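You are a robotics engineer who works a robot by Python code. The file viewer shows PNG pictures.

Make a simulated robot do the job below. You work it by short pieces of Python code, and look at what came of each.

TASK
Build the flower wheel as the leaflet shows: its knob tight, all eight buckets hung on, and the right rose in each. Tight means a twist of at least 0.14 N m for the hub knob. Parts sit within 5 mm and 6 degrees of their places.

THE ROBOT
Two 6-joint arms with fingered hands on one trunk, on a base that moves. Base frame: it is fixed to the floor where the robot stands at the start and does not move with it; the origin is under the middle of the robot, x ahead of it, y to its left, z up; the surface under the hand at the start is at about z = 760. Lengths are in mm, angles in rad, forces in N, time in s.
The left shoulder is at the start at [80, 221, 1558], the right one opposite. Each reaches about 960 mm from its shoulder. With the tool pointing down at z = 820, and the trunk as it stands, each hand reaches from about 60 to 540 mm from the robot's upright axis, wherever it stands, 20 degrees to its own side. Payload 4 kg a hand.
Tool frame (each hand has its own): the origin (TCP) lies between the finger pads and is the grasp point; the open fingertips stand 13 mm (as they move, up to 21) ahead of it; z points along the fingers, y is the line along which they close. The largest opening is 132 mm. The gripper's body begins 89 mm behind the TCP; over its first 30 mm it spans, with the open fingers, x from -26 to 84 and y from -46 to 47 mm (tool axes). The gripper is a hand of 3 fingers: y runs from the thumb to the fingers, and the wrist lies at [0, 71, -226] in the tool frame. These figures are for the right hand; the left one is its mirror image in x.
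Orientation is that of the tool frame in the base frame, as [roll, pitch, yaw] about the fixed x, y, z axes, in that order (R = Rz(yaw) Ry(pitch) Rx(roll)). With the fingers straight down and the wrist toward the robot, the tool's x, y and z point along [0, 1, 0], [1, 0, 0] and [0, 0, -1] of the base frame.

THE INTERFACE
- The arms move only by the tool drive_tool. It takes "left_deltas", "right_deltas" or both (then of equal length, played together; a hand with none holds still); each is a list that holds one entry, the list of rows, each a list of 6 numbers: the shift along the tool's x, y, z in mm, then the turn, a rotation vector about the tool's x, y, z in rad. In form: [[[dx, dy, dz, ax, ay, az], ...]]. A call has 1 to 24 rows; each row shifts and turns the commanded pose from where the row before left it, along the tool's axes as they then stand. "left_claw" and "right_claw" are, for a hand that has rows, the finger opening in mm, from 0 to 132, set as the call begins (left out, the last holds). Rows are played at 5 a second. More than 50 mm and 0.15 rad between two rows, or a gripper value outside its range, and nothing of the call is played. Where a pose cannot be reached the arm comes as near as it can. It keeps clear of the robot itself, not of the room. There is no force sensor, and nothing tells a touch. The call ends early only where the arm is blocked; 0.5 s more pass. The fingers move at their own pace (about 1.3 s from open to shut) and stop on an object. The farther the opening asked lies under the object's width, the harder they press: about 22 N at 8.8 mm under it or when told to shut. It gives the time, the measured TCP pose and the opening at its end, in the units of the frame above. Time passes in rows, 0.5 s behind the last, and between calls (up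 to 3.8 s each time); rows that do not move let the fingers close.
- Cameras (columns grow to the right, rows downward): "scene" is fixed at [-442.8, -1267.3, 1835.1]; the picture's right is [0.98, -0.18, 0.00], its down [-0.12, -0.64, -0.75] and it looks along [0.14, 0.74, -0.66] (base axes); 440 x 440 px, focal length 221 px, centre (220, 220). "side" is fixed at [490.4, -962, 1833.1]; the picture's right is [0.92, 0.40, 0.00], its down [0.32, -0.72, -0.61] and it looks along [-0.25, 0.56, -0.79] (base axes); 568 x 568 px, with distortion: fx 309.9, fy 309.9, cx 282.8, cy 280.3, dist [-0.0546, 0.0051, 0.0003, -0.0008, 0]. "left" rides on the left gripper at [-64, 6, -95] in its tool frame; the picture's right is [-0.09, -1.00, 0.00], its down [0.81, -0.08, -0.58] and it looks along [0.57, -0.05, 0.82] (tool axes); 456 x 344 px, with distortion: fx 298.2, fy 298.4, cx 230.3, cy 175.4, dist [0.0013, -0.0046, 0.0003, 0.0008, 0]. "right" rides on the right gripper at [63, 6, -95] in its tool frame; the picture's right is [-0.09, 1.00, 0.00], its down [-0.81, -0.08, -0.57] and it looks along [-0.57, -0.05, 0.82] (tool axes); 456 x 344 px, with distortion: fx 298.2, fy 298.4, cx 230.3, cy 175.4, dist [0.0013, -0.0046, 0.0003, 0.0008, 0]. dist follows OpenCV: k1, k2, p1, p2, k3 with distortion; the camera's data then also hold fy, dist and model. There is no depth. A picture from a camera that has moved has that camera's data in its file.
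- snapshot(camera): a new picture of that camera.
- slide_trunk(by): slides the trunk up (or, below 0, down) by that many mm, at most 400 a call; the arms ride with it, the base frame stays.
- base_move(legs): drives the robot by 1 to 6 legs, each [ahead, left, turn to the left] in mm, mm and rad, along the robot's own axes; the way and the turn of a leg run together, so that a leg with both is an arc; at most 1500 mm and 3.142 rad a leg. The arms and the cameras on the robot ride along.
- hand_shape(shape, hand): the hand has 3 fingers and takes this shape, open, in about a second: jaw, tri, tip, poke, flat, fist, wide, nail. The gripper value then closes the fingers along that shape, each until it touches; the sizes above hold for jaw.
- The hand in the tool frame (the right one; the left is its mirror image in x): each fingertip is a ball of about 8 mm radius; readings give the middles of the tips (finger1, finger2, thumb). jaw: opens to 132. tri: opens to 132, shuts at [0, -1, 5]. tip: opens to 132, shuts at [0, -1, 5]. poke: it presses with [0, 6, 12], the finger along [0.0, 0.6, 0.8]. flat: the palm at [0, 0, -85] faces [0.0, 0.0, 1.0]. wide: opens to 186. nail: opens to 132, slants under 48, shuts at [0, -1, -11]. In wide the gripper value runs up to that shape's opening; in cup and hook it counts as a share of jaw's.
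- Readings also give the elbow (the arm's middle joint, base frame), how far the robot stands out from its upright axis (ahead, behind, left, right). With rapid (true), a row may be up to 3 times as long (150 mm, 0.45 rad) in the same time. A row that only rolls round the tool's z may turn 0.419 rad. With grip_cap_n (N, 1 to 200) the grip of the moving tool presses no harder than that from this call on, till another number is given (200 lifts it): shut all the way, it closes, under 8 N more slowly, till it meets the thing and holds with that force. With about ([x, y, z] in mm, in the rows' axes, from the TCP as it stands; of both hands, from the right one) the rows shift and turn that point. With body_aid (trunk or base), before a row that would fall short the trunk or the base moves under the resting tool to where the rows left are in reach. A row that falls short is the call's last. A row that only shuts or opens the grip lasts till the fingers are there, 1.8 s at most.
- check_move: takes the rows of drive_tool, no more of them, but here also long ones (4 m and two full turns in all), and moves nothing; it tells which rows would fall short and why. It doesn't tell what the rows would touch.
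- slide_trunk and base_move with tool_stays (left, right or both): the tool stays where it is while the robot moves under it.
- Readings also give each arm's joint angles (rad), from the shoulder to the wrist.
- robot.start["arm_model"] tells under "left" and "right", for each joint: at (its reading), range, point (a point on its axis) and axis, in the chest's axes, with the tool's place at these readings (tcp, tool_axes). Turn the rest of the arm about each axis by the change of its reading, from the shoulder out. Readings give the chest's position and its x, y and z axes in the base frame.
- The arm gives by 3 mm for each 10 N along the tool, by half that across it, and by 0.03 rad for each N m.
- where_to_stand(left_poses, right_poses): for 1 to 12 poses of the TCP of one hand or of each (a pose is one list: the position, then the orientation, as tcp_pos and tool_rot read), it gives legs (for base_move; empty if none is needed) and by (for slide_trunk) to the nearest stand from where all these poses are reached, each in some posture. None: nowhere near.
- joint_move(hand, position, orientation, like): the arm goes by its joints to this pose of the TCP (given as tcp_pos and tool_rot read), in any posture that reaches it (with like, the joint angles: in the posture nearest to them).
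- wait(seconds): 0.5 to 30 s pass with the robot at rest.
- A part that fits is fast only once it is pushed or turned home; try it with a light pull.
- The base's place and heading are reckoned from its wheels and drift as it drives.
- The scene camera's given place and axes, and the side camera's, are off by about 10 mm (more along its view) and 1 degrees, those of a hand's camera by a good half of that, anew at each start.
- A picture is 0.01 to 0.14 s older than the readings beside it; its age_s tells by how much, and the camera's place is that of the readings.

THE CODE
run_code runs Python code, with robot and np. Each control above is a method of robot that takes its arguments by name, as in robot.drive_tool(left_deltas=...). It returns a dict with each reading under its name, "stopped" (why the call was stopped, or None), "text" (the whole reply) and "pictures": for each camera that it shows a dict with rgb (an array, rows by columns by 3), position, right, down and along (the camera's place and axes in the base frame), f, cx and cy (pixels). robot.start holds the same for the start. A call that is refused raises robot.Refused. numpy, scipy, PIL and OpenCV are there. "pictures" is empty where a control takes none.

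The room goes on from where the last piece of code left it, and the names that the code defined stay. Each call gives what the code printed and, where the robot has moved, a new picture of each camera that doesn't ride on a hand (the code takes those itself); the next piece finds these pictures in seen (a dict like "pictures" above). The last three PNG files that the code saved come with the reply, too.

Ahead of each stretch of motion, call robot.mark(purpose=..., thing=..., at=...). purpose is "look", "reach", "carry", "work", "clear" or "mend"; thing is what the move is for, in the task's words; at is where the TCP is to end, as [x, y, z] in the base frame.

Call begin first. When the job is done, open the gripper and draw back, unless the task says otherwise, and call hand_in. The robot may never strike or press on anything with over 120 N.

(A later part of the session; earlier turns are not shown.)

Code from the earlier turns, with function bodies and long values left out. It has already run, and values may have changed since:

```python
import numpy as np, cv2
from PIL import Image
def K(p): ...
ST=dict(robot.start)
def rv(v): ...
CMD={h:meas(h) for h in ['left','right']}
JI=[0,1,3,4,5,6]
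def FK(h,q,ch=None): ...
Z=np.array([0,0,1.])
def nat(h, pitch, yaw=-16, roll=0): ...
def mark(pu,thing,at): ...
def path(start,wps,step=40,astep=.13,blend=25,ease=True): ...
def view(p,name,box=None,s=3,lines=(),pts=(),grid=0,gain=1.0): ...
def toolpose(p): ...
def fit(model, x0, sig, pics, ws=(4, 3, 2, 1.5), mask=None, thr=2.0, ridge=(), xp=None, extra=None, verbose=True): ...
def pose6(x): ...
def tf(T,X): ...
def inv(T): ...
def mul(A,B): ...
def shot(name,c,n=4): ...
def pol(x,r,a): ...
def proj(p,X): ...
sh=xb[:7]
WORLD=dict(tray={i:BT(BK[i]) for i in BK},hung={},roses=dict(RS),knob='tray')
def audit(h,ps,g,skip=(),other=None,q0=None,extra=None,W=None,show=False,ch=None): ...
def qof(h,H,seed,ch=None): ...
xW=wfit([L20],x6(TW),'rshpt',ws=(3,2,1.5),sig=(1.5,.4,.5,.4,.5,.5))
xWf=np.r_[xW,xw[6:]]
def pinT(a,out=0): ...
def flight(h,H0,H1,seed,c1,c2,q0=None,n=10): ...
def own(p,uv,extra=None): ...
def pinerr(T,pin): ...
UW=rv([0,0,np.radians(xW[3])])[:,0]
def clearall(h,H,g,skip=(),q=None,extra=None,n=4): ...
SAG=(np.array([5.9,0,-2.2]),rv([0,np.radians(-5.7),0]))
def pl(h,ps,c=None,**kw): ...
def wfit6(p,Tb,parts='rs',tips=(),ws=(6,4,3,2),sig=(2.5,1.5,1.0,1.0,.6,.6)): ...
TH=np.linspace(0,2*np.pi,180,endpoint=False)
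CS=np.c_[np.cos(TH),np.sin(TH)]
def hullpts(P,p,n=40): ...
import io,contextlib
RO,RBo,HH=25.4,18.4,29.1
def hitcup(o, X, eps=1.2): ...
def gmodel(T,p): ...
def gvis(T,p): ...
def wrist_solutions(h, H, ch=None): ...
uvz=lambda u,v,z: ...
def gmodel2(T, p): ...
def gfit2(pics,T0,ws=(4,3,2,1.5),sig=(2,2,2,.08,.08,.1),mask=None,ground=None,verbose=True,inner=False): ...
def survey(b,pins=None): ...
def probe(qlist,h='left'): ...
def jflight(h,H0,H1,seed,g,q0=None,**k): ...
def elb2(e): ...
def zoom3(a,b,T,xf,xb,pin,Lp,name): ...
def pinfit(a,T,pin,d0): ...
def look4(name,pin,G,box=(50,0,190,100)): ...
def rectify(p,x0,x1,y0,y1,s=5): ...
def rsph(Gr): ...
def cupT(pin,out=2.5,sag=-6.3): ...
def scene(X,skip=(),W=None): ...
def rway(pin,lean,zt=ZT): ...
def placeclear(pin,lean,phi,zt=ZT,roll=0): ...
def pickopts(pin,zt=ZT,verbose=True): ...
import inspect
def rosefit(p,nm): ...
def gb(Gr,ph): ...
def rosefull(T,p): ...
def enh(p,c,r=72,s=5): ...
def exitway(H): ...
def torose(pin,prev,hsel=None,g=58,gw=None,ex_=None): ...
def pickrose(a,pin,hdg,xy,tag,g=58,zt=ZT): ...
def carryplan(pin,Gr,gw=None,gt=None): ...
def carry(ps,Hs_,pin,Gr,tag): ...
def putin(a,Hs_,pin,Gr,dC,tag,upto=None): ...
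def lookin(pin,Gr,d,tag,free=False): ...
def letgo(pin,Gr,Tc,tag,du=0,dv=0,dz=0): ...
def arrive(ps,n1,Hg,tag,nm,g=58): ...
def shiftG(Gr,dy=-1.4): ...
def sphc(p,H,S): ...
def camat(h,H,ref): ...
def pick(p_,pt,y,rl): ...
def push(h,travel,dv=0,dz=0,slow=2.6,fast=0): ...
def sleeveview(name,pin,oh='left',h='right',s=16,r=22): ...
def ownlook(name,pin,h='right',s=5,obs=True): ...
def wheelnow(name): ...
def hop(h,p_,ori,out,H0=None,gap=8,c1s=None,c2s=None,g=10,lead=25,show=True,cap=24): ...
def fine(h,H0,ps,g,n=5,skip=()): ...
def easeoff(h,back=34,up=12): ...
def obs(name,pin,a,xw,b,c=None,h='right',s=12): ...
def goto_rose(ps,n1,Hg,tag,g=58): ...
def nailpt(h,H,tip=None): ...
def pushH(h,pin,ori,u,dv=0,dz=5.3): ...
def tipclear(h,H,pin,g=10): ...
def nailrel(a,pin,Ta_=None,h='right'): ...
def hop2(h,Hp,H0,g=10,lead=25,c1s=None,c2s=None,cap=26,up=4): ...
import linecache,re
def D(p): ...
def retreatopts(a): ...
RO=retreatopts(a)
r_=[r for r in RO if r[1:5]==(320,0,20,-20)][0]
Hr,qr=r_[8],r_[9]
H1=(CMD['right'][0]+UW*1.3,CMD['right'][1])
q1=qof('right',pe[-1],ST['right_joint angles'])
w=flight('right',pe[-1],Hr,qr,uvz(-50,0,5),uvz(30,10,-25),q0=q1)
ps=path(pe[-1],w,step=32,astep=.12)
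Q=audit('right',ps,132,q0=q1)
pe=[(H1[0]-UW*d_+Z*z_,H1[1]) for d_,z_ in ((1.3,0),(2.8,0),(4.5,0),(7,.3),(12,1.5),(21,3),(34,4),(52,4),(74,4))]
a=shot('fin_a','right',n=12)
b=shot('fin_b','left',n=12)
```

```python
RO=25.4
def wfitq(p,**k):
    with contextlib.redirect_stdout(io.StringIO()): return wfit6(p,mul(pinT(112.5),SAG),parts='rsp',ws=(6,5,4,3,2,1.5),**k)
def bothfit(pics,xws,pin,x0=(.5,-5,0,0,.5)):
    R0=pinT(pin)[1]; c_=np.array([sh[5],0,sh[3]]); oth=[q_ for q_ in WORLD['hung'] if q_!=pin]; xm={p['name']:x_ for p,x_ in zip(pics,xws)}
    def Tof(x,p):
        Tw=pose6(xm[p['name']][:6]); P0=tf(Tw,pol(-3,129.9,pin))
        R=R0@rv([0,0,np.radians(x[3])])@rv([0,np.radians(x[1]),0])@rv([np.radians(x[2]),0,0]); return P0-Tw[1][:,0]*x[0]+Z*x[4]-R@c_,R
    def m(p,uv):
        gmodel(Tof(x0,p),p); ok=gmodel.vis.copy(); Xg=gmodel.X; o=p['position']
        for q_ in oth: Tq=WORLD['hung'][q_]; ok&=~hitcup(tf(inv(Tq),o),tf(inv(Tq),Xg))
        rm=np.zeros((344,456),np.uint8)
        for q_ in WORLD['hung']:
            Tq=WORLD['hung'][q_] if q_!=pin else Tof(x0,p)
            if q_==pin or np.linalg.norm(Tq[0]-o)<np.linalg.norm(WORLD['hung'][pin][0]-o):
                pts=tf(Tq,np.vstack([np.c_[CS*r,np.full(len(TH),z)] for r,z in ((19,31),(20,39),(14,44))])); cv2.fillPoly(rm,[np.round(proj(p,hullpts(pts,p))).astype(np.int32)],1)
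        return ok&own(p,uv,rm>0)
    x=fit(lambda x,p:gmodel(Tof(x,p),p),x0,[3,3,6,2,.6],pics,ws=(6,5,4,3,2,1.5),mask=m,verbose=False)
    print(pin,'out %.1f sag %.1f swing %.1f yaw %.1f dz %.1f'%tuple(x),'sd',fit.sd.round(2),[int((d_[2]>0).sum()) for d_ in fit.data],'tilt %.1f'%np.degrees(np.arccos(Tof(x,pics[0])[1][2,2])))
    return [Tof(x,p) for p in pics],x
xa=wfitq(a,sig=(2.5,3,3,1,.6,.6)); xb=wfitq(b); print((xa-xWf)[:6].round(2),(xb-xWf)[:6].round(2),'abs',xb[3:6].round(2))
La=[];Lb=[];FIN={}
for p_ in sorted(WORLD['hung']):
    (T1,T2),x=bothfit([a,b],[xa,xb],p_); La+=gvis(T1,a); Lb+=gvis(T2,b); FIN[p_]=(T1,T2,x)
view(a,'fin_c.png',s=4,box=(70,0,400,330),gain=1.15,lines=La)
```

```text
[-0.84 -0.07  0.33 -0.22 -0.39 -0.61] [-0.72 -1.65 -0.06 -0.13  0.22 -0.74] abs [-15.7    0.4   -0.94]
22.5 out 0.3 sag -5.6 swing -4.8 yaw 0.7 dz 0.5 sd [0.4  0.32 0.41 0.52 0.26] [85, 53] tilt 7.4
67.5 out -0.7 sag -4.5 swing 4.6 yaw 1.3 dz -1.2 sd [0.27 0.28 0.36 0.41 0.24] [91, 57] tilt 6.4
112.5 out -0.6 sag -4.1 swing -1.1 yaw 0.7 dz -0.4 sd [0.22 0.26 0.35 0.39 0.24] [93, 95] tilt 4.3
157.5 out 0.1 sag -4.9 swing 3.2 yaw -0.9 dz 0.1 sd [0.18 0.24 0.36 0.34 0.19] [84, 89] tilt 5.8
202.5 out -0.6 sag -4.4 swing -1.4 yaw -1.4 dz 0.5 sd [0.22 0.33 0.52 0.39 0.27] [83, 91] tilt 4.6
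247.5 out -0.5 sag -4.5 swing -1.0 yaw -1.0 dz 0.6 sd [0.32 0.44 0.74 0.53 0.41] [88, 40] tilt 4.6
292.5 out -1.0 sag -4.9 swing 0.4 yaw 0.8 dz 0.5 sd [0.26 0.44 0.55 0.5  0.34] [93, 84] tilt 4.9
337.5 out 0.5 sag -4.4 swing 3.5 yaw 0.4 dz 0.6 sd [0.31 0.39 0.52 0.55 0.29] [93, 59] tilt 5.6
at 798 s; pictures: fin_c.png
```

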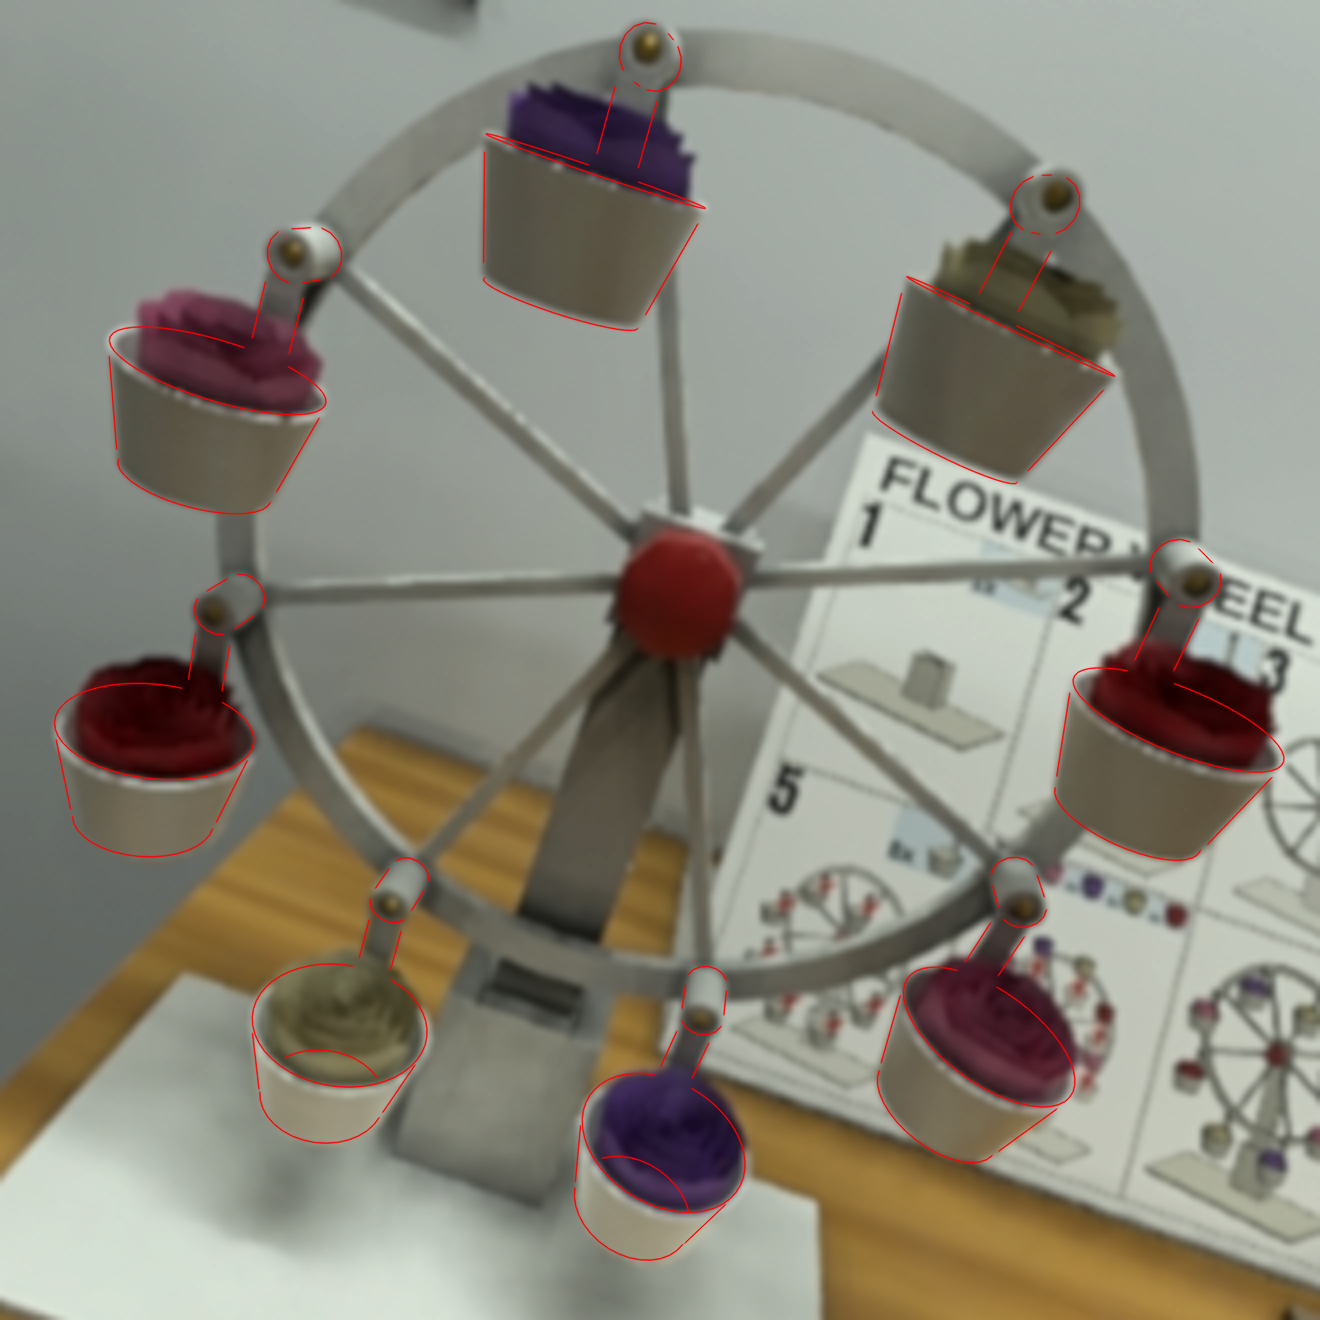

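```python
for p_ in FIN:
    x=FIN[p_][2]; T0=cupT(p_,max(x[0],0)+.3,x[1]); c_=np.array([sh[5],0,sh[3]]); Rn=T0[1]@rv([np.radians(x[2]),0,0]); WORLD['hung'][p_]=(tf(T0,c_)-Rn@c_,Rn)
def straddle(pin,dv,z,pitch=20,x=-2,yaw=0):
    T0=cupT(pin,.4,-4.6); R=nat('right',pitch,xW[3]+yaw); return tf(T0,(x,dv,z))-R[:,2]*4.5,R
HL={67.5:straddle(67.5,-5,10),22.5:straddle(22.5,5,6)}
for p_,H in HL.items():
    print(p_,H[0].round(),[q[JI].round(2) for q in wrist_solutions('right',H) if q[5]<0])
    for g in (72,52): print(' ',g,clearall('right',H,g,n=4))
H2=(HL[67.5][0]-UW*60+Z*4,HL[67.5][1]); qk=[q for q in wrist_solutions('right',H2) if q[5]<0][0]
w=flight('right',CMD['right'],H2,qk,uvz(20,-30,10),uvz(-35,5,0)); ps=path(CMD['right'],w,step=32,astep=.12)[:-1]; ps+=path(ps[-1],[H2,HL[67.5]],step=16,blend=5,ease=False)+[HL[67.5]]
print(fine('right',CMD['right'],ps,72)); Q=audit('right',ps,72); print(min(elb2(FK('right',q)[2][3]) for q in Q))
```

```text
67.5 [ 603.   -6. 1064.] [array([-0.59,  0.  ,  2.03, -0.19, -0.73,  1.98])]
  72 [('h67.5', 6.8, [0.0, -44.0, 4.0]), ('r67.5', 9.1, [0.0, -44.0, 4.0]), ('r22.5', 19.6, [-12.0, 44.0, 4.0]), ('h112.5', 22.3, [0.0, -52.0, -17.0])]
  52 [('h67.5', -3.1, [0.0, -34.0, 4.0]), ('r67.5', 0.2, [0.0, -34.0, 4.0]), ('r22.5', 25.0, [-12.0, 34.0, 4.0]), ('h112.5', 29.3, [0.0, -44.0, -17.0])]
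22.5 [588. -64. 989.] [array([-0.47, -0.16,  1.96, -0.02, -0.5 ,  1.82])]
  72 [('h22.5', 5.5, [12.0, 44.0, 4.0]), ('r22.5', 6.8, [12.0, 44.0, 4.0]), ('wheel', 36.2, [12.0, 44.0, 4.0]), ('h67.5', 43.1, [0.0, -53.0, -35.0])]
  52 [('h22.5', -4.3, [12.0, 34.0, 4.0]), ('r22.5', -2.9, [12.0, 34.0, 4.0]), ('wheel', 31.7, [12.0, 34.0, 4.0]), ('h337.5', 41.2, [-12.0, 34.0, 4.0])]
[(np.float64(138.8), 'h67.5'), (np.float64(124.8), 'h67.5'), (np.float64(109.3), 'h67.5'), (np.float64(92.9), 'h67.5'), (np.float64(76.3), 'h67.5'), (np.float64(60.3), 'h67.5'), (np.float64(46.2), 'h67.5'), (np.float64(35.1), 'h67.5'), (np.float64(24.9), 'h67.5'), (np.float64(16.1), 'h67.5'), (np.float64(9.5), 'h67.5'), (np.float64(6.8), 'h67.5'), (np.float64(6.8), 'h67.5')]
right n 13 ikerr 0.000 margin 0.44 step 0.14 clear 7 h67.5 @11 hands 259 elbow 82 q [-0.59  0.    2.03 -0.19 -0.73  1.98]
93.98470404637186
at 798 s; pictures: none, as the robot has not moved
```

```python
def cuplook(name,pin,T0=None):
    a=shot(name,'right',n=10); T0=T0 or WORLD['hung'][pin]
    rm=np.zeros((344,456),np.uint8); pts=tf(T0,np.vstack([np.c_[CS*r,np.full(len(TH),z)] for r,z in ((18,31),(19.5,39),(14,44))])); cv2.fillPoly(rm,[np.round(proj(a,hullpts(pts,a))).astype(np.int32)],1)
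    T_=gfit2([a],T0,ws=(8,6,4,3,2,1.5),sig=(2.5,2.5,2,.05,.03,.03),verbose=False,mask=lambda p,uv:own(p,uv,rm>0))
    print('edges',int((fit.data[0][2]>0).sum()),'sleeve',pinerr(T_,pin),'sd',fit.sd.round(3))
    H=toolpose(a); tips=tf(inv(T_),tf(H,np.array(ST['right_fingertips'])))
    print('tips in cup frame',tips.round(1).tolist(),'gap to wall',((np.hypot(tips[:,0],tips[:,1])-(18.4+.2405*tips[:,2]))*.972-8).round(1))
    view(a,name+'.png',s=3,gain=1.2,lines=gvis(T_,a)); return a,T_
mark('reach','bucket',HL[67.5][0]); pl('right',ps,78)
a,T_=cuplook('lv67a',67.5)
```

```text
right t 800.8 pos [ 603.4   -7.3 1065.9] err [ 0.791 -1.509  2.134] rot err [ 0.004  0.002 -0.005] gap 78.9 q [-0.595  0.     0.     2.042 -0.201 -0.745  1.99 ]
lv67a cam-tool minus cmd [ 2.3 -2.4  1.1] [ 2.5  0.7 -2. ]
edges 59 sleeve (array([-6.07,  0.55,  5.31]), array([ 7.3, -9.3,  1.5])) sd [0.133 0.083 0.196 0.006 0.005 0.008]
tips in cup frame [[6.3, -58.5, 27.3], [-5.8, -61.2, 6.1], [0.9, 34.8, 4.3]] gap to wall [25.  32.5  6.9]
at 801 s; pictures: scene, side, lv67a.png
```

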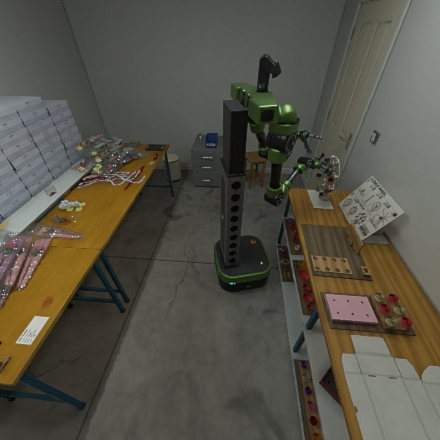

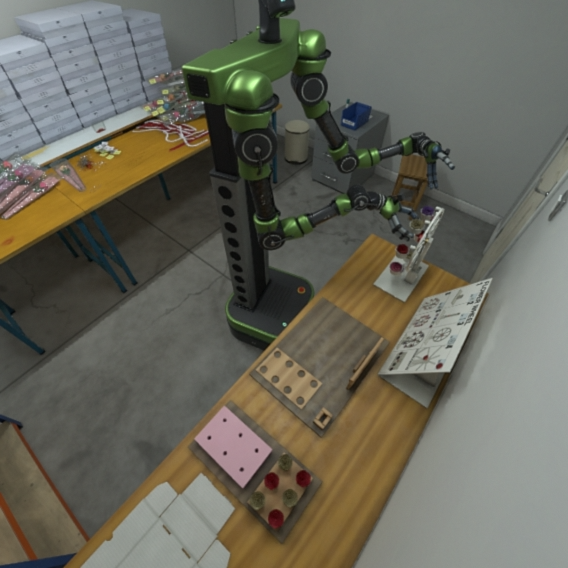

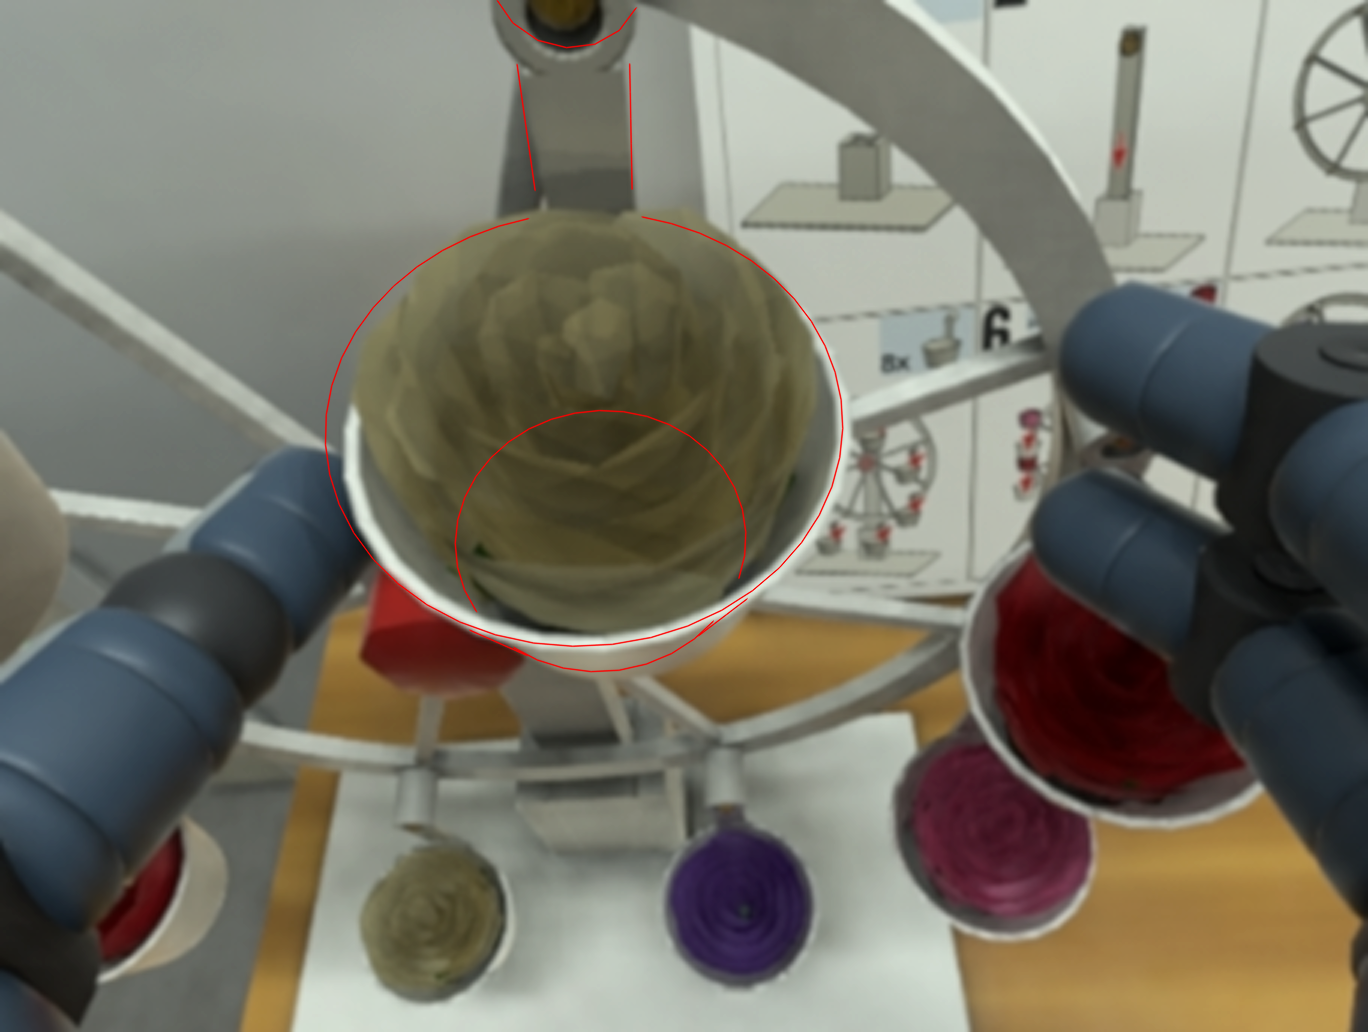

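```python
def rimshift(p0,p1,boxes):
    out=[]
    for bx in boxes:
        g0=p0['rgb'].astype(np.float32).mean(2)[bx[1]:bx[3],bx[0]:bx[2]]; g1=p1['rgb'].astype(np.float32).mean(2)[max(0,bx[1]-10):bx[3]+10,bx[0]-16:bx[2]+16]
        s=4; A=cv2.resize(g0,None,fx=s,fy=s,interpolation=cv2.INTER_CUBIC); B=cv2.resize(g1,None,fx=s,fy=s,interpolation=cv2.INTER_CUBIC)
        r=cv2.matchTemplate(B,A,cv2.TM_CCOEFF_NORMED); _,mx,_,loc=cv2.minMaxLoc(r); out.append((loc[0]/s-16,loc[1]/s-min(10,bx[1]),round(mx,2)))
    return out
a0=a; mark('work','bucket',CMD['right'][0]); pl('right',[CMD['right']],60)
a=shot('lv67b','right',n=10); print(ST['right_fingertips'],rimshift(a0,a,[(250,120,285,185),(160,195,240,222),(160,90,240,150),(165,0,215,25)]))
view(a,'lv67b.png',s=3,gain=1.2)
```

```text
right t 802.1 pos [ 603.1   -7.4 1066.1] err [ 0.491 -1.609  2.334] rot err [ 0.002  0.002 -0.005] gap 59.5 q [-0.595 -0.002  0.     2.042 -0.201 -0.745  1.988]
lv67b cam-tool minus cmd [ 2.  -2.5  1.2] [ 2.   0.5 -1.7]
[[12.5, 38.3, 4.9], [-12.2, 38.4, 4.7], [0.2, -39.8, 4.1]] [(6.75, -1.75, 0.96), (5.25, 0.25, 0.99), (4.25, 0.0, 0.9), (0.0, 0.75, 0.99)]
at 802 s; pictures: scene, side, lv67b.png
```

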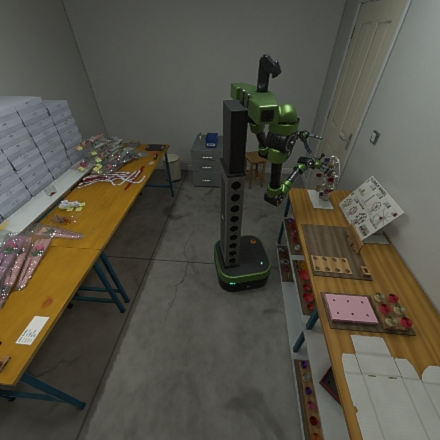

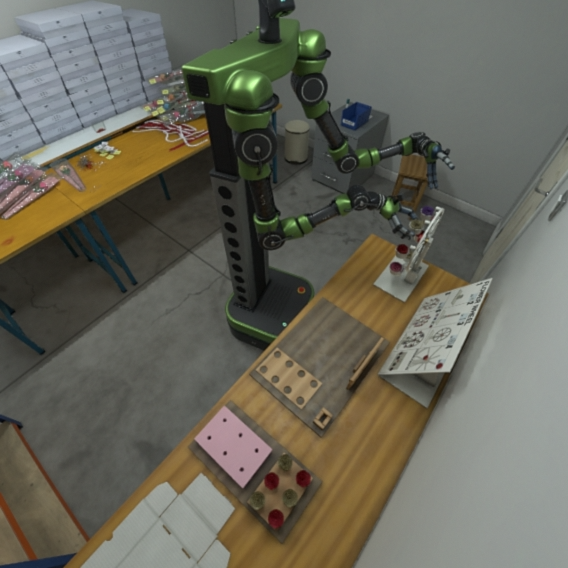

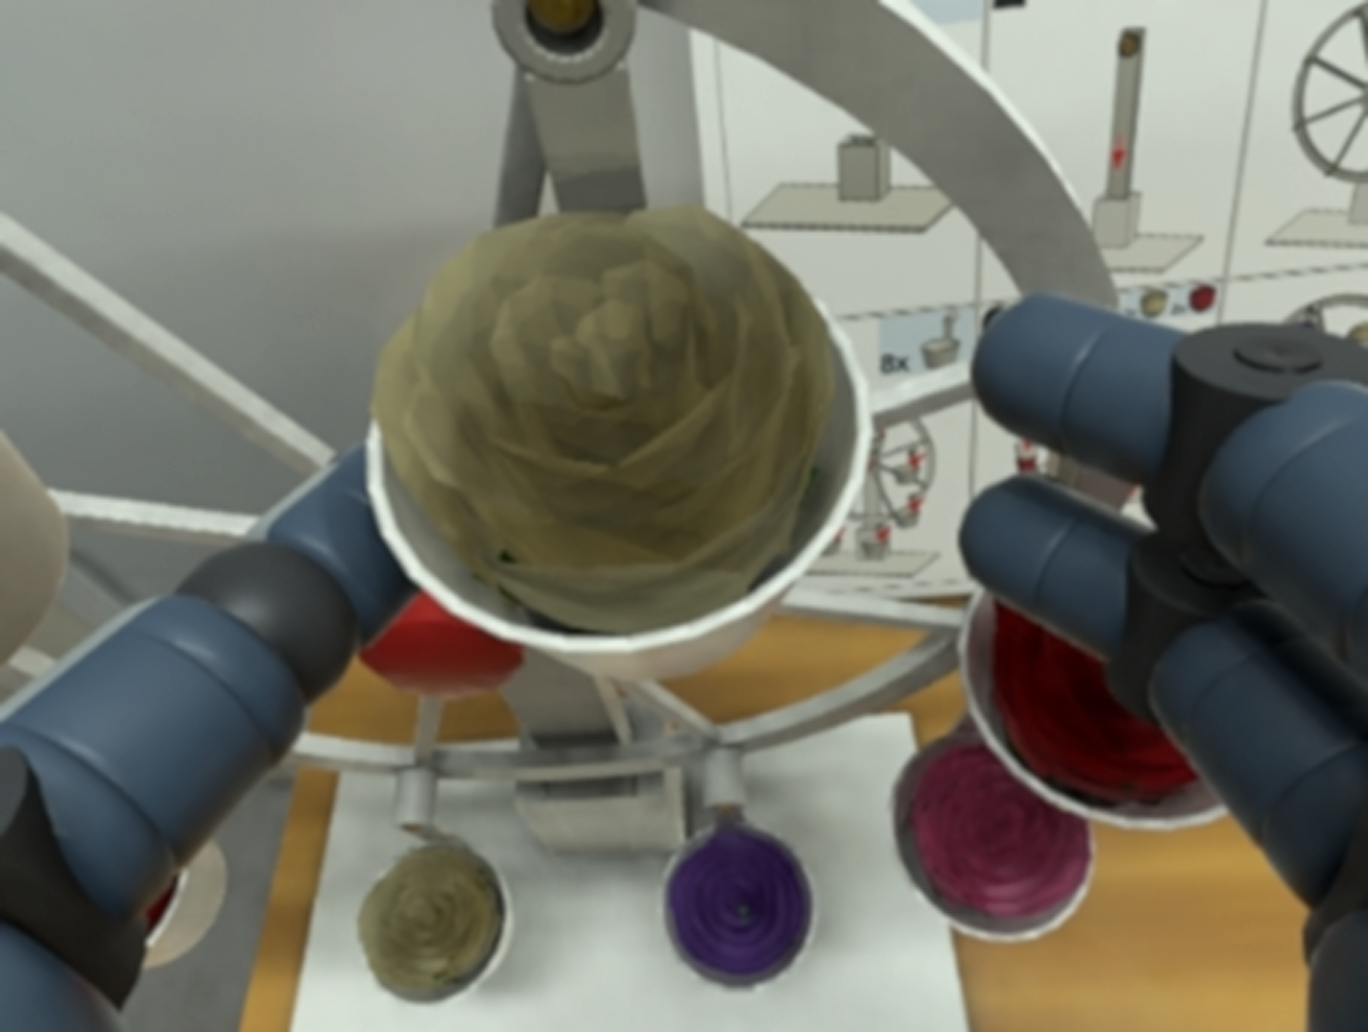

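```python
WORLD['hung'][67.5]=cupT(67.5,.4,-4.6)
H0=CMD['right']; pe=[H0]+[(H0[0]-UW*d_,H0[1]) for d_ in (3,12,26,42)]
Hs2=straddle(22.5,6.5,5); H2=(Hs2[0]-UW*48+Z*4,Hs2[1]); q1=qof('right',pe[-1],ST['right_joint angles']); qk=qof('right',H2,q1)
w=flight('right',pe[-1],H2,qk,uvz(-32,0,0),uvz(-30,0,5),q0=q1); ps=path(pe[-1],w,step=26,astep=.12,ease=False)[:-1]; ps+=path(ps[-1],[H2,Hs2],step=15,blend=5,ease=False)+[Hs2]
print(fine('right',H0,pe+ps,78)); Q=audit('right',ps,78,q0=q1); print(min(elb2(FK('right',q)[2][3]) for q in Q))
```

```text
[(np.float64(12.6), 'h67.5'), (np.float64(12.6), 'h67.5'), (np.float64(13.0), 'h67.5'), (np.float64(15.4), 'h67.5'), (np.float64(22.0), 'h67.5'), (np.float64(31.8), 'h67.5'), (np.float64(37.9), 'h22.5'), (np.float64(36.0), 'h22.5'), (np.float64(30.0), 'h22.5'), (np.float64(26.2), 'h22.5'), (np.float64(21.5), 'h22.5'), (np.float64(13.5), 'h22.5'), (np.float64(8.3), 'h22.5'), (np.float64(7.0), 'h22.5'), (np.float64(7.1), 'h22.5')]
right n 10 ikerr 0.000 margin 0.43 step 0.07 clear 7 h22.5 @8 hands 281 elbow 79 q [-0.47 -0.16  1.96 -0.02 -0.5   1.83]
82.6796930247813
at 802 s; pictures: none, as the robot has not moved
```

```python
mark('clear','bucket',pe[-1][0]); pl('right',pe[:1],78,quiet=True)
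a=shot('lv67c','right',n=8); sft=rimshift(a0,a,[(250,120,285,185),(160,195,240,222),(160,90,240,150),(165,0,215,25)]); print(sft)
if sft[0][0]>3.5:
    pl('right',pe[1:],quiet=True); mark('reach','bucket',Hs2[0]); pl('right',ps)
    a,T_=cuplook('lv22a',22.5)
else: view(a,'lv67c.png',s=3,gain=1.2)
```

```text
lv67c cam-tool minus cmd [ 2.  -2.5  1.2] [ 2.   0.5 -1.7]
[(5.0, -2.0, 0.95), (4.0, 0.0, 0.99), (3.0, -0.25, 0.93), (-0.25, 0.5, 1.0)]
right t 806.5 pos [590.3 -64.4 988.1] err [ 2.09  -1.94  -0.042] rot err [ 0.003  0.004 -0.008] gap 77.9 q [-0.475 -0.155  0.     1.97  -0.045 -0.51   1.85 ]
lv22a cam-tool minus cmd [ 2.  -2.4  0.2] [ 1.9  3.8 -4.1]
edges 57 sleeve (array([-6.2 ,  0.05,  5.01]), array([ -3.1, -11.2,  -0.8])) sd [0.133 0.104 0.266 0.005 0.005 0.006]
tips in cup frame [[6.6, -40.1, 13.4], [-6.5, -39.0, -8.0], [-2.5, 55.0, 8.2]] gap to wall [10.5 14.4 25.7]
at 807 s; pictures: scene, side, lv22a.png
```

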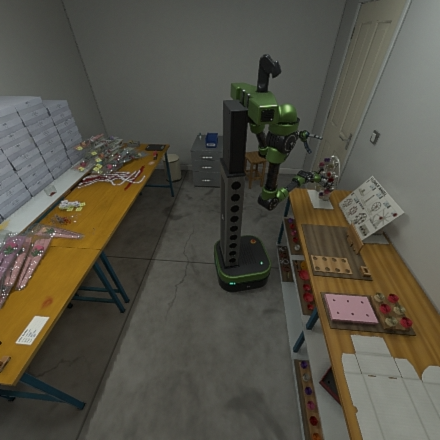

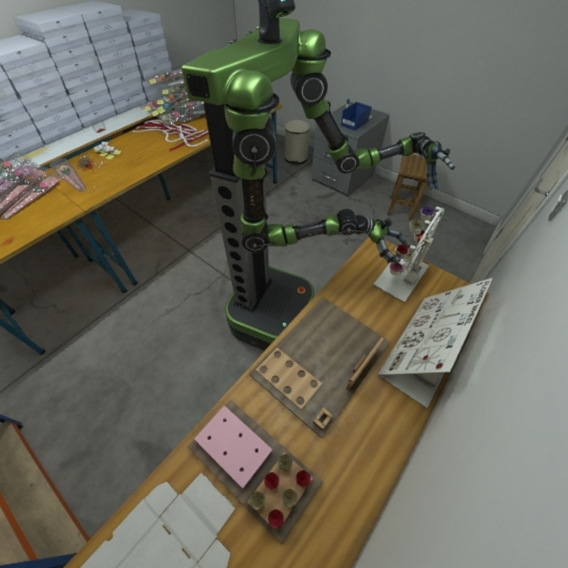

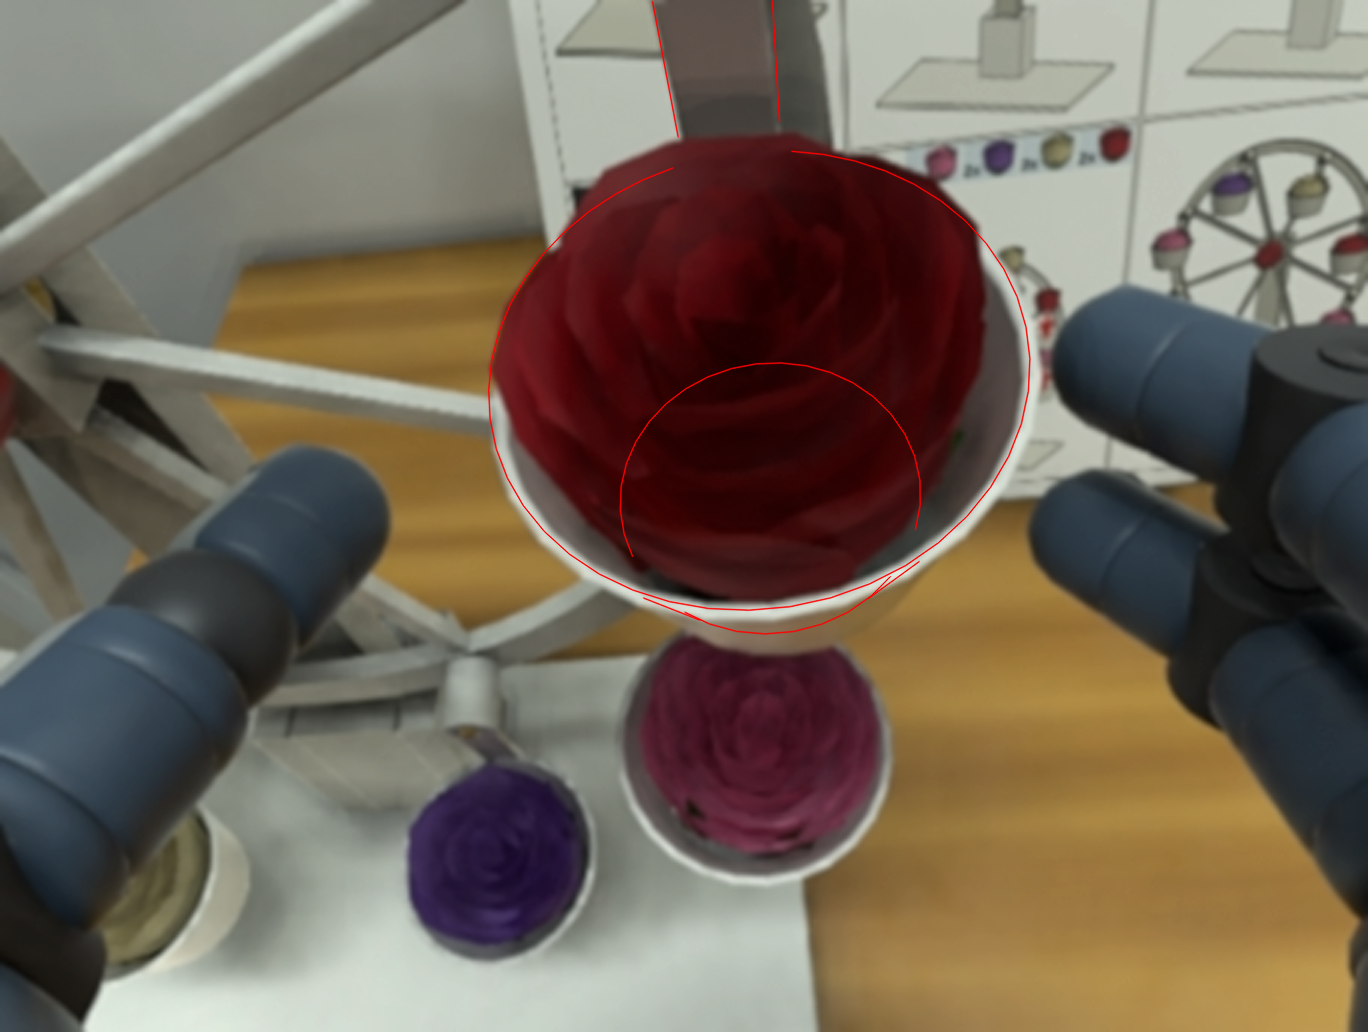

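```python
BX=[(315,95,346,160),(200,185,290,212),(205,70,285,125),(215,0,262,20)]
a0=a; mark('work','bucket',CMD['right'][0]); pl('right',[CMD['right']],52)
a=shot('lv22b','right',n=10); print(ST['right_fingertips'],rimshift(a0,a,BX))
view(a,'lv22b.png',s=3,gain=1.2)
```

```text
right t 807.5 pos [590.  -64.5 988.1] err [ 1.79  -2.04  -0.042] rot err [ 0.003  0.004 -0.008] gap 49.0 q [-0.475 -0.155  0.     1.97  -0.045 -0.51   1.852]
lv22b cam-tool minus cmd [ 1.7 -2.5  0.2] [ 1.8  3.8 -4. ]
[[11.7, 32.4, 5.2], [-12.0, 33.7, 5.3], [0.3, -32.4, 3.2]] [(-12.75, 2.75, 0.95), (-9.75, 0.5, 0.98), (-7.75, 0.0, 0.9), (-3.5, 0.0, 0.97)]
at 808 s; pictures: scene, side, lv22b.png
```

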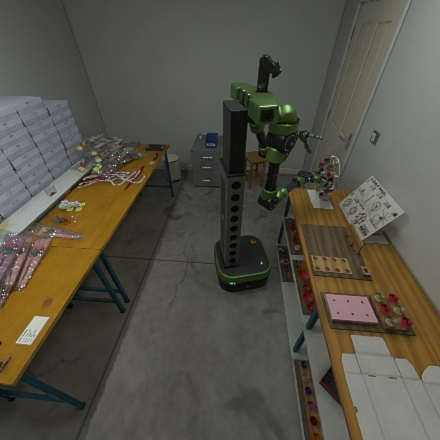

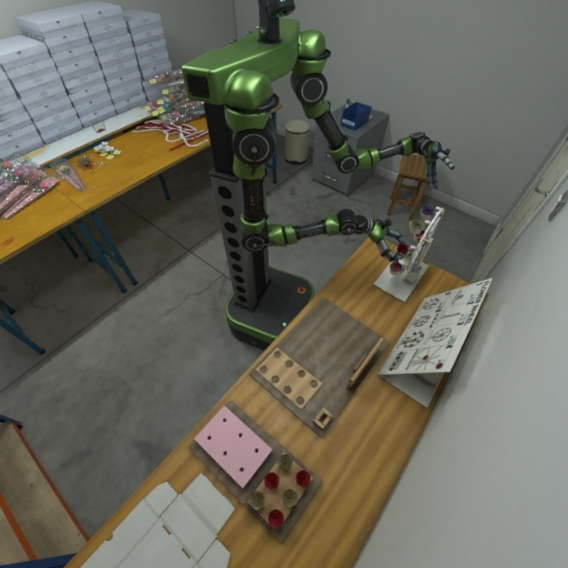

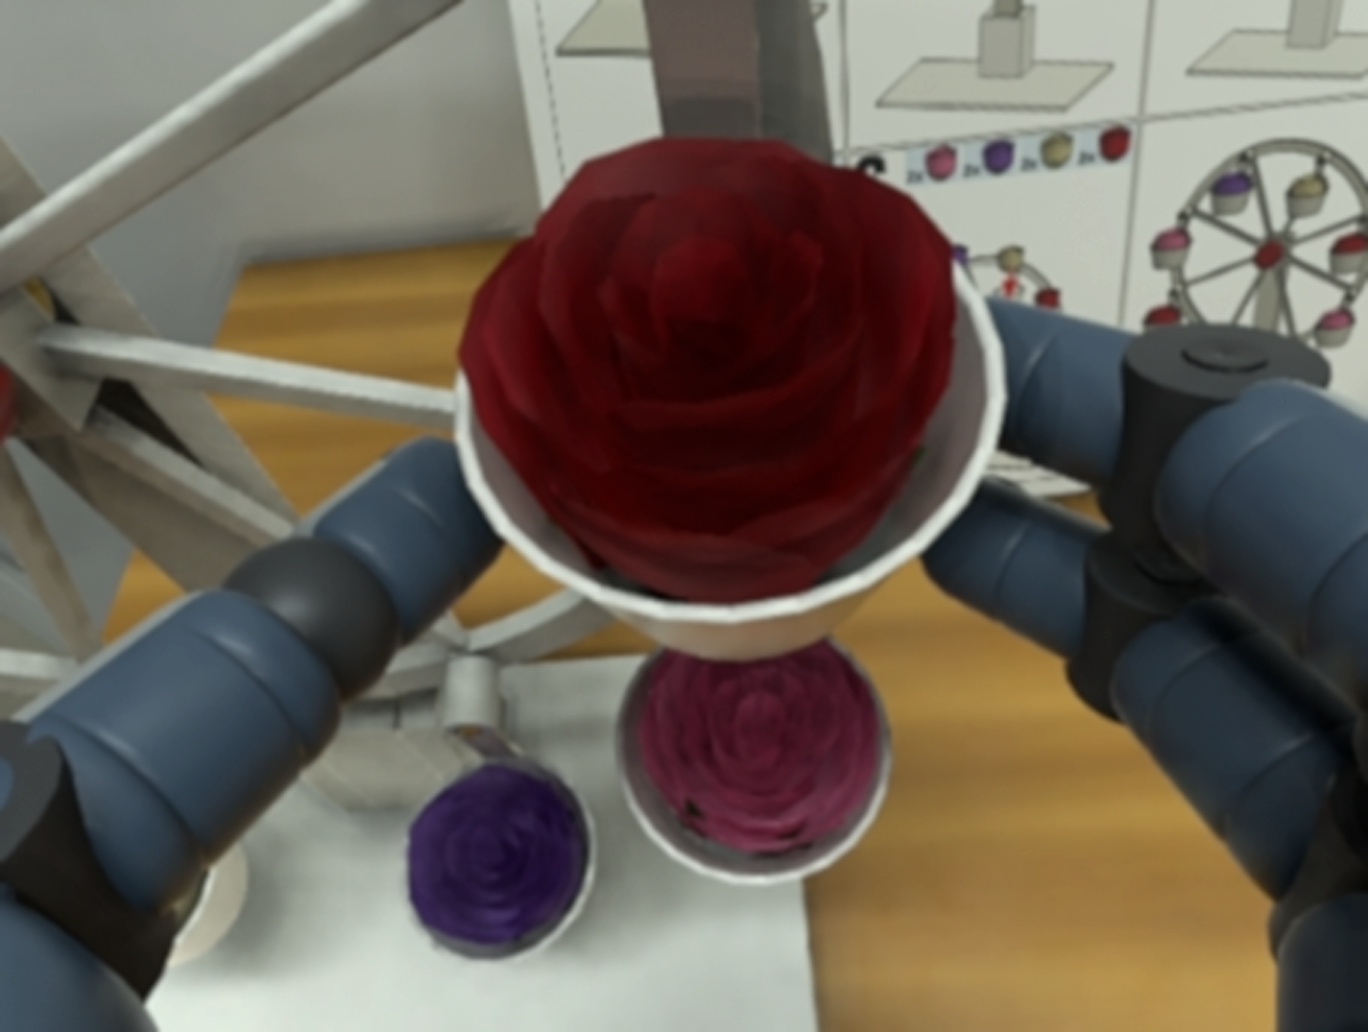

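```python
H0=CMD['right']; WORLD['hung'][22.5]=cupT(22.5,.4,-4.8)
ROPT=retreatopts(a)
for r_ in ROPT[:10]: print(round(r_[0],2),r_[1:8],r_[8][0].round(),r_[9][JI].round(2))
mark('clear','bucket',ROPT[0][8][0]); pl('right',[H0],80,quiet=True)
a=shot('lv22c','right',n=8); print(rimshift(a0,a,BX))
```

```text
0.76 (320, 10, 30, -20, 0, 274, 111) [ 450.   63. 1071.] [-0.91 -0.35  2.18 -0.33 -0.49  1.55]
0.79 (280, 0, 20, -40, 0, 249, 94) [ 477.   88. 1024.] [-0.92 -0.24  1.97 -0.52 -0.57  1.43]
0.79 (320, 20, 40, 0, 0, 279, 98) [ 471.   33. 1100.] [-0.76 -0.35  2.3   0.04 -0.51  1.52]
0.79 (320, 0, 40, -20, 0, 237, 102) [ 476.   88. 1100.] [-0.98 -0.13  2.19 -0.46 -0.88  1.79]
0.82 (320, 10, 40, -20, 0, 268, 94) [ 471.   61. 1100.] [-0.82 -0.26  2.31 -0.04 -0.79  1.41]
0.86 (360, 20, 40, 0, 0, 298, 132) [ 440.   31. 1126.] [-0.85 -0.39  2.41 -0.13 -0.58  1.67]
0.87 (320, 20, 30, 0, 0, 297, 111) [ 450.   31. 1071.] [-0.82 -0.43  2.15 -0.33 -0.15  1.77]
0.87 (320, 0, 30, -40, 0, 257, 110) [ 456.   94. 1070.] [-0.97 -0.22  2.19 -0.33 -0.88  1.37]
0.9 (320, 30, 40, 20, 0, 289, 98) [ 475.    5. 1100.] [-0.69 -0.4   2.3   0.18 -0.31  1.61]
0.91 (320, 0, 20, -40, 0, 263, 129) [ 441.   98. 1038.] [-1.05 -0.27  2.04 -0.66 -0.67  1.57]
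lv22c cam-tool minus cmd [ 1.7 -2.5  0.1] [ 1.7  3.9 -4. ]
[(-9.0, 2.75, 0.99), (-7.0, 0.0, 0.99), (-5.5, -0.25, 0.96), (-2.5, 0.0, 0.97)]
at 808 s; pictures: scene, side
```

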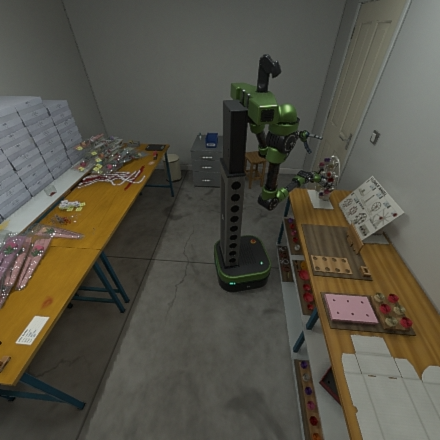

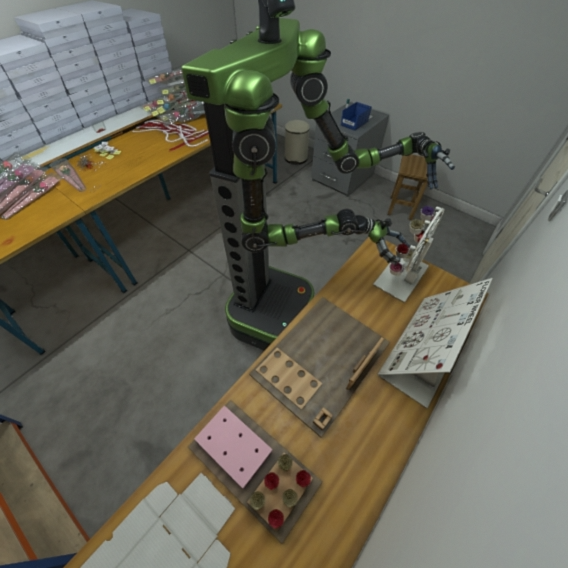

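```python
r_=[r for r in ROPT if r[7]>=125 and r[3]<=30 and r[5]==0 and r[9][5]<-.4][0]; Hr,qr=r_[8],r_[9]; print(r_[1:8],Hr[0].round(),qr[JI].round(2))
pe=[(H0[0]-UW*d_,H0[1]) for d_ in (5,16,32,52)]; q1=qof('right',pe[-1],ST['right_joint angles'])
w=flight('right',pe[-1],Hr,qr,uvz(-60,0,5),uvz(0,-40,-20),q0=q1); ps=path(pe[-1],w,step=34,astep=.12)
print(fine('right',H0,pe,80)); print(fine('right',pe[-1],ps,132)); Q=audit('right',ps,132,q0=q1); print(min(elb2(FK('right',q)[2][3]) for q in Q))
```

```text
(320, 0, 20, -40, 0, 263, 129) [ 441.   98. 1038.] [-1.05 -0.27  2.04 -0.66 -0.67  1.57]
[(np.float64(10.6), 'h22.5'), (np.float64(10.8), 'h22.5'), (np.float64(13.3), 'h22.5'), (np.float64(21.2), 'h22.5')]
[(np.float64(50.8), 'h22.5'), (np.float64(53.6), 'h22.5'), (np.float64(60.5), 'h22.5'), (np.float64(69.5), 'h22.5'), (np.float64(81.3), 'h22.5'), (np.float64(91.9), 'h22.5'), (np.float64(105.1), 'h22.5'), (np.float64(120.2), 'h67.5'), (np.float64(125.6), 'h67.5'), (np.float64(127.5), 'h67.5')]
right n 10 ikerr 0.000 margin 0.45 step 0.07 clear 53 h22.5 @0 hands 263 elbow 87 q [-1.05 -0.27  2.04 -0.66 -0.67  1.57]
86.57353801507446
at 808 s; pictures: none, as the robot has not moved
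```

```python
mark('clear','bucket',Hr[0]); pl('right',pe,quiet=True); pl('right',ps,132)
a=shot('fin2_a','right',n=12); b=shot('fin2_b','left',n=12)
xa=wfitq(a,sig=(2.5,3,3,1,.6,.6)); xb=wfitq(b); print((xa-xWf)[:6].round(2),(xb-xWf)[:6].round(2),'abs',xb[3:6].round(2))
La=[];FIN={}
for p_ in sorted(WORLD['hung']):
    (T1,T2),x=bothfit([a,b],[xa,xb],p_); La+=gvis(T1,a); FIN[p_]=(T1,T2,x)
im=view(a,None,s=3,gain=1.15); Hh,Wh=im.shape[:2]; M=cv2.getRotationMatrix2D((Wh/2,Hh/2),40,1); M[1,2]+=60
Image.fromarray(cv2.warpAffine(im,M,(Wh,Hh+120))).save('fin2_a.png')
view(b,'fin2_b.png',s=4.5,box=(70,100,340,260),gain=1.2)
```

```text
right t 812.2 pos [ 442.7   98.7 1039.5] err [1.648 0.368 1.581] rot err [ 0.     0.001 -0.009] gap 131.2 q [-1.058 -0.269  0.     2.04  -0.677 -0.686  1.587]
fin2_a cam-tool minus cmd [ 2.5 -0.8  1.2] [-0.3 -0.8 -8.9]
fin2_b cam-tool minus cmd [ 0.2 -4.5  0.5] [ 2.2  1.3 -0.8]
[ 1.15  0.19  0.12 -0.12 -0.33 -0.74] [-0.84 -1.46 -0.08 -0.07  0.08 -0.71] abs [-15.64   0.26  -0.91]
22.5 out 0.7 sag -5.5 swing -1.3 yaw 0.0 dz 0.4 sd [0.42 0.32 0.4  0.5  0.28] [85, 48] tilt 5.7
67.5 out 0.8 sag -5.8 swing 1.1 yaw 0.4 dz 0.8 sd [0.27 0.26 0.33 0.4  0.2 ] [88, 58] tilt 5.9
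112.5 out -0.4 sag -4.6 swing -0.9 yaw 1.6 dz 0.1 sd [0.21 0.26 0.34 0.37 0.23] [90, 94] tilt 4.7
157.5 out 0.2 sag -5.1 swing 4.0 yaw -0.1 dz 0.5 sd [0.18 0.23 0.34 0.33 0.18] [82, 90] tilt 6.4
202.5 out -0.4 sag -6.0 swing -2.5 yaw 1.0 dz 0.7 sd [0.26 0.4  0.49 0.49 0.25] [91, 92] tilt 6.5
247.5 out -0.6 sag -4.4 swing -1.1 yaw -1.3 dz 0.4 sd [0.35 0.44 0.65 0.56 0.42] [93, 38] tilt 4.6
292.5 out -1.0 sag -5.1 swing 0.2 yaw 0.7 dz 0.5 sd [0.25 0.43 0.56 0.51 0.33] [91, 83] tilt 5.1
337.5 out 0.4 sag -4.5 swing 3.7 yaw 0.3 dz 0.4 sd [0.29 0.4  0.51 0.56 0.29] [95, 63] tilt 5.8
at 812 s; pictures: scene, side, fin2_a.png, fin2_b.png
```

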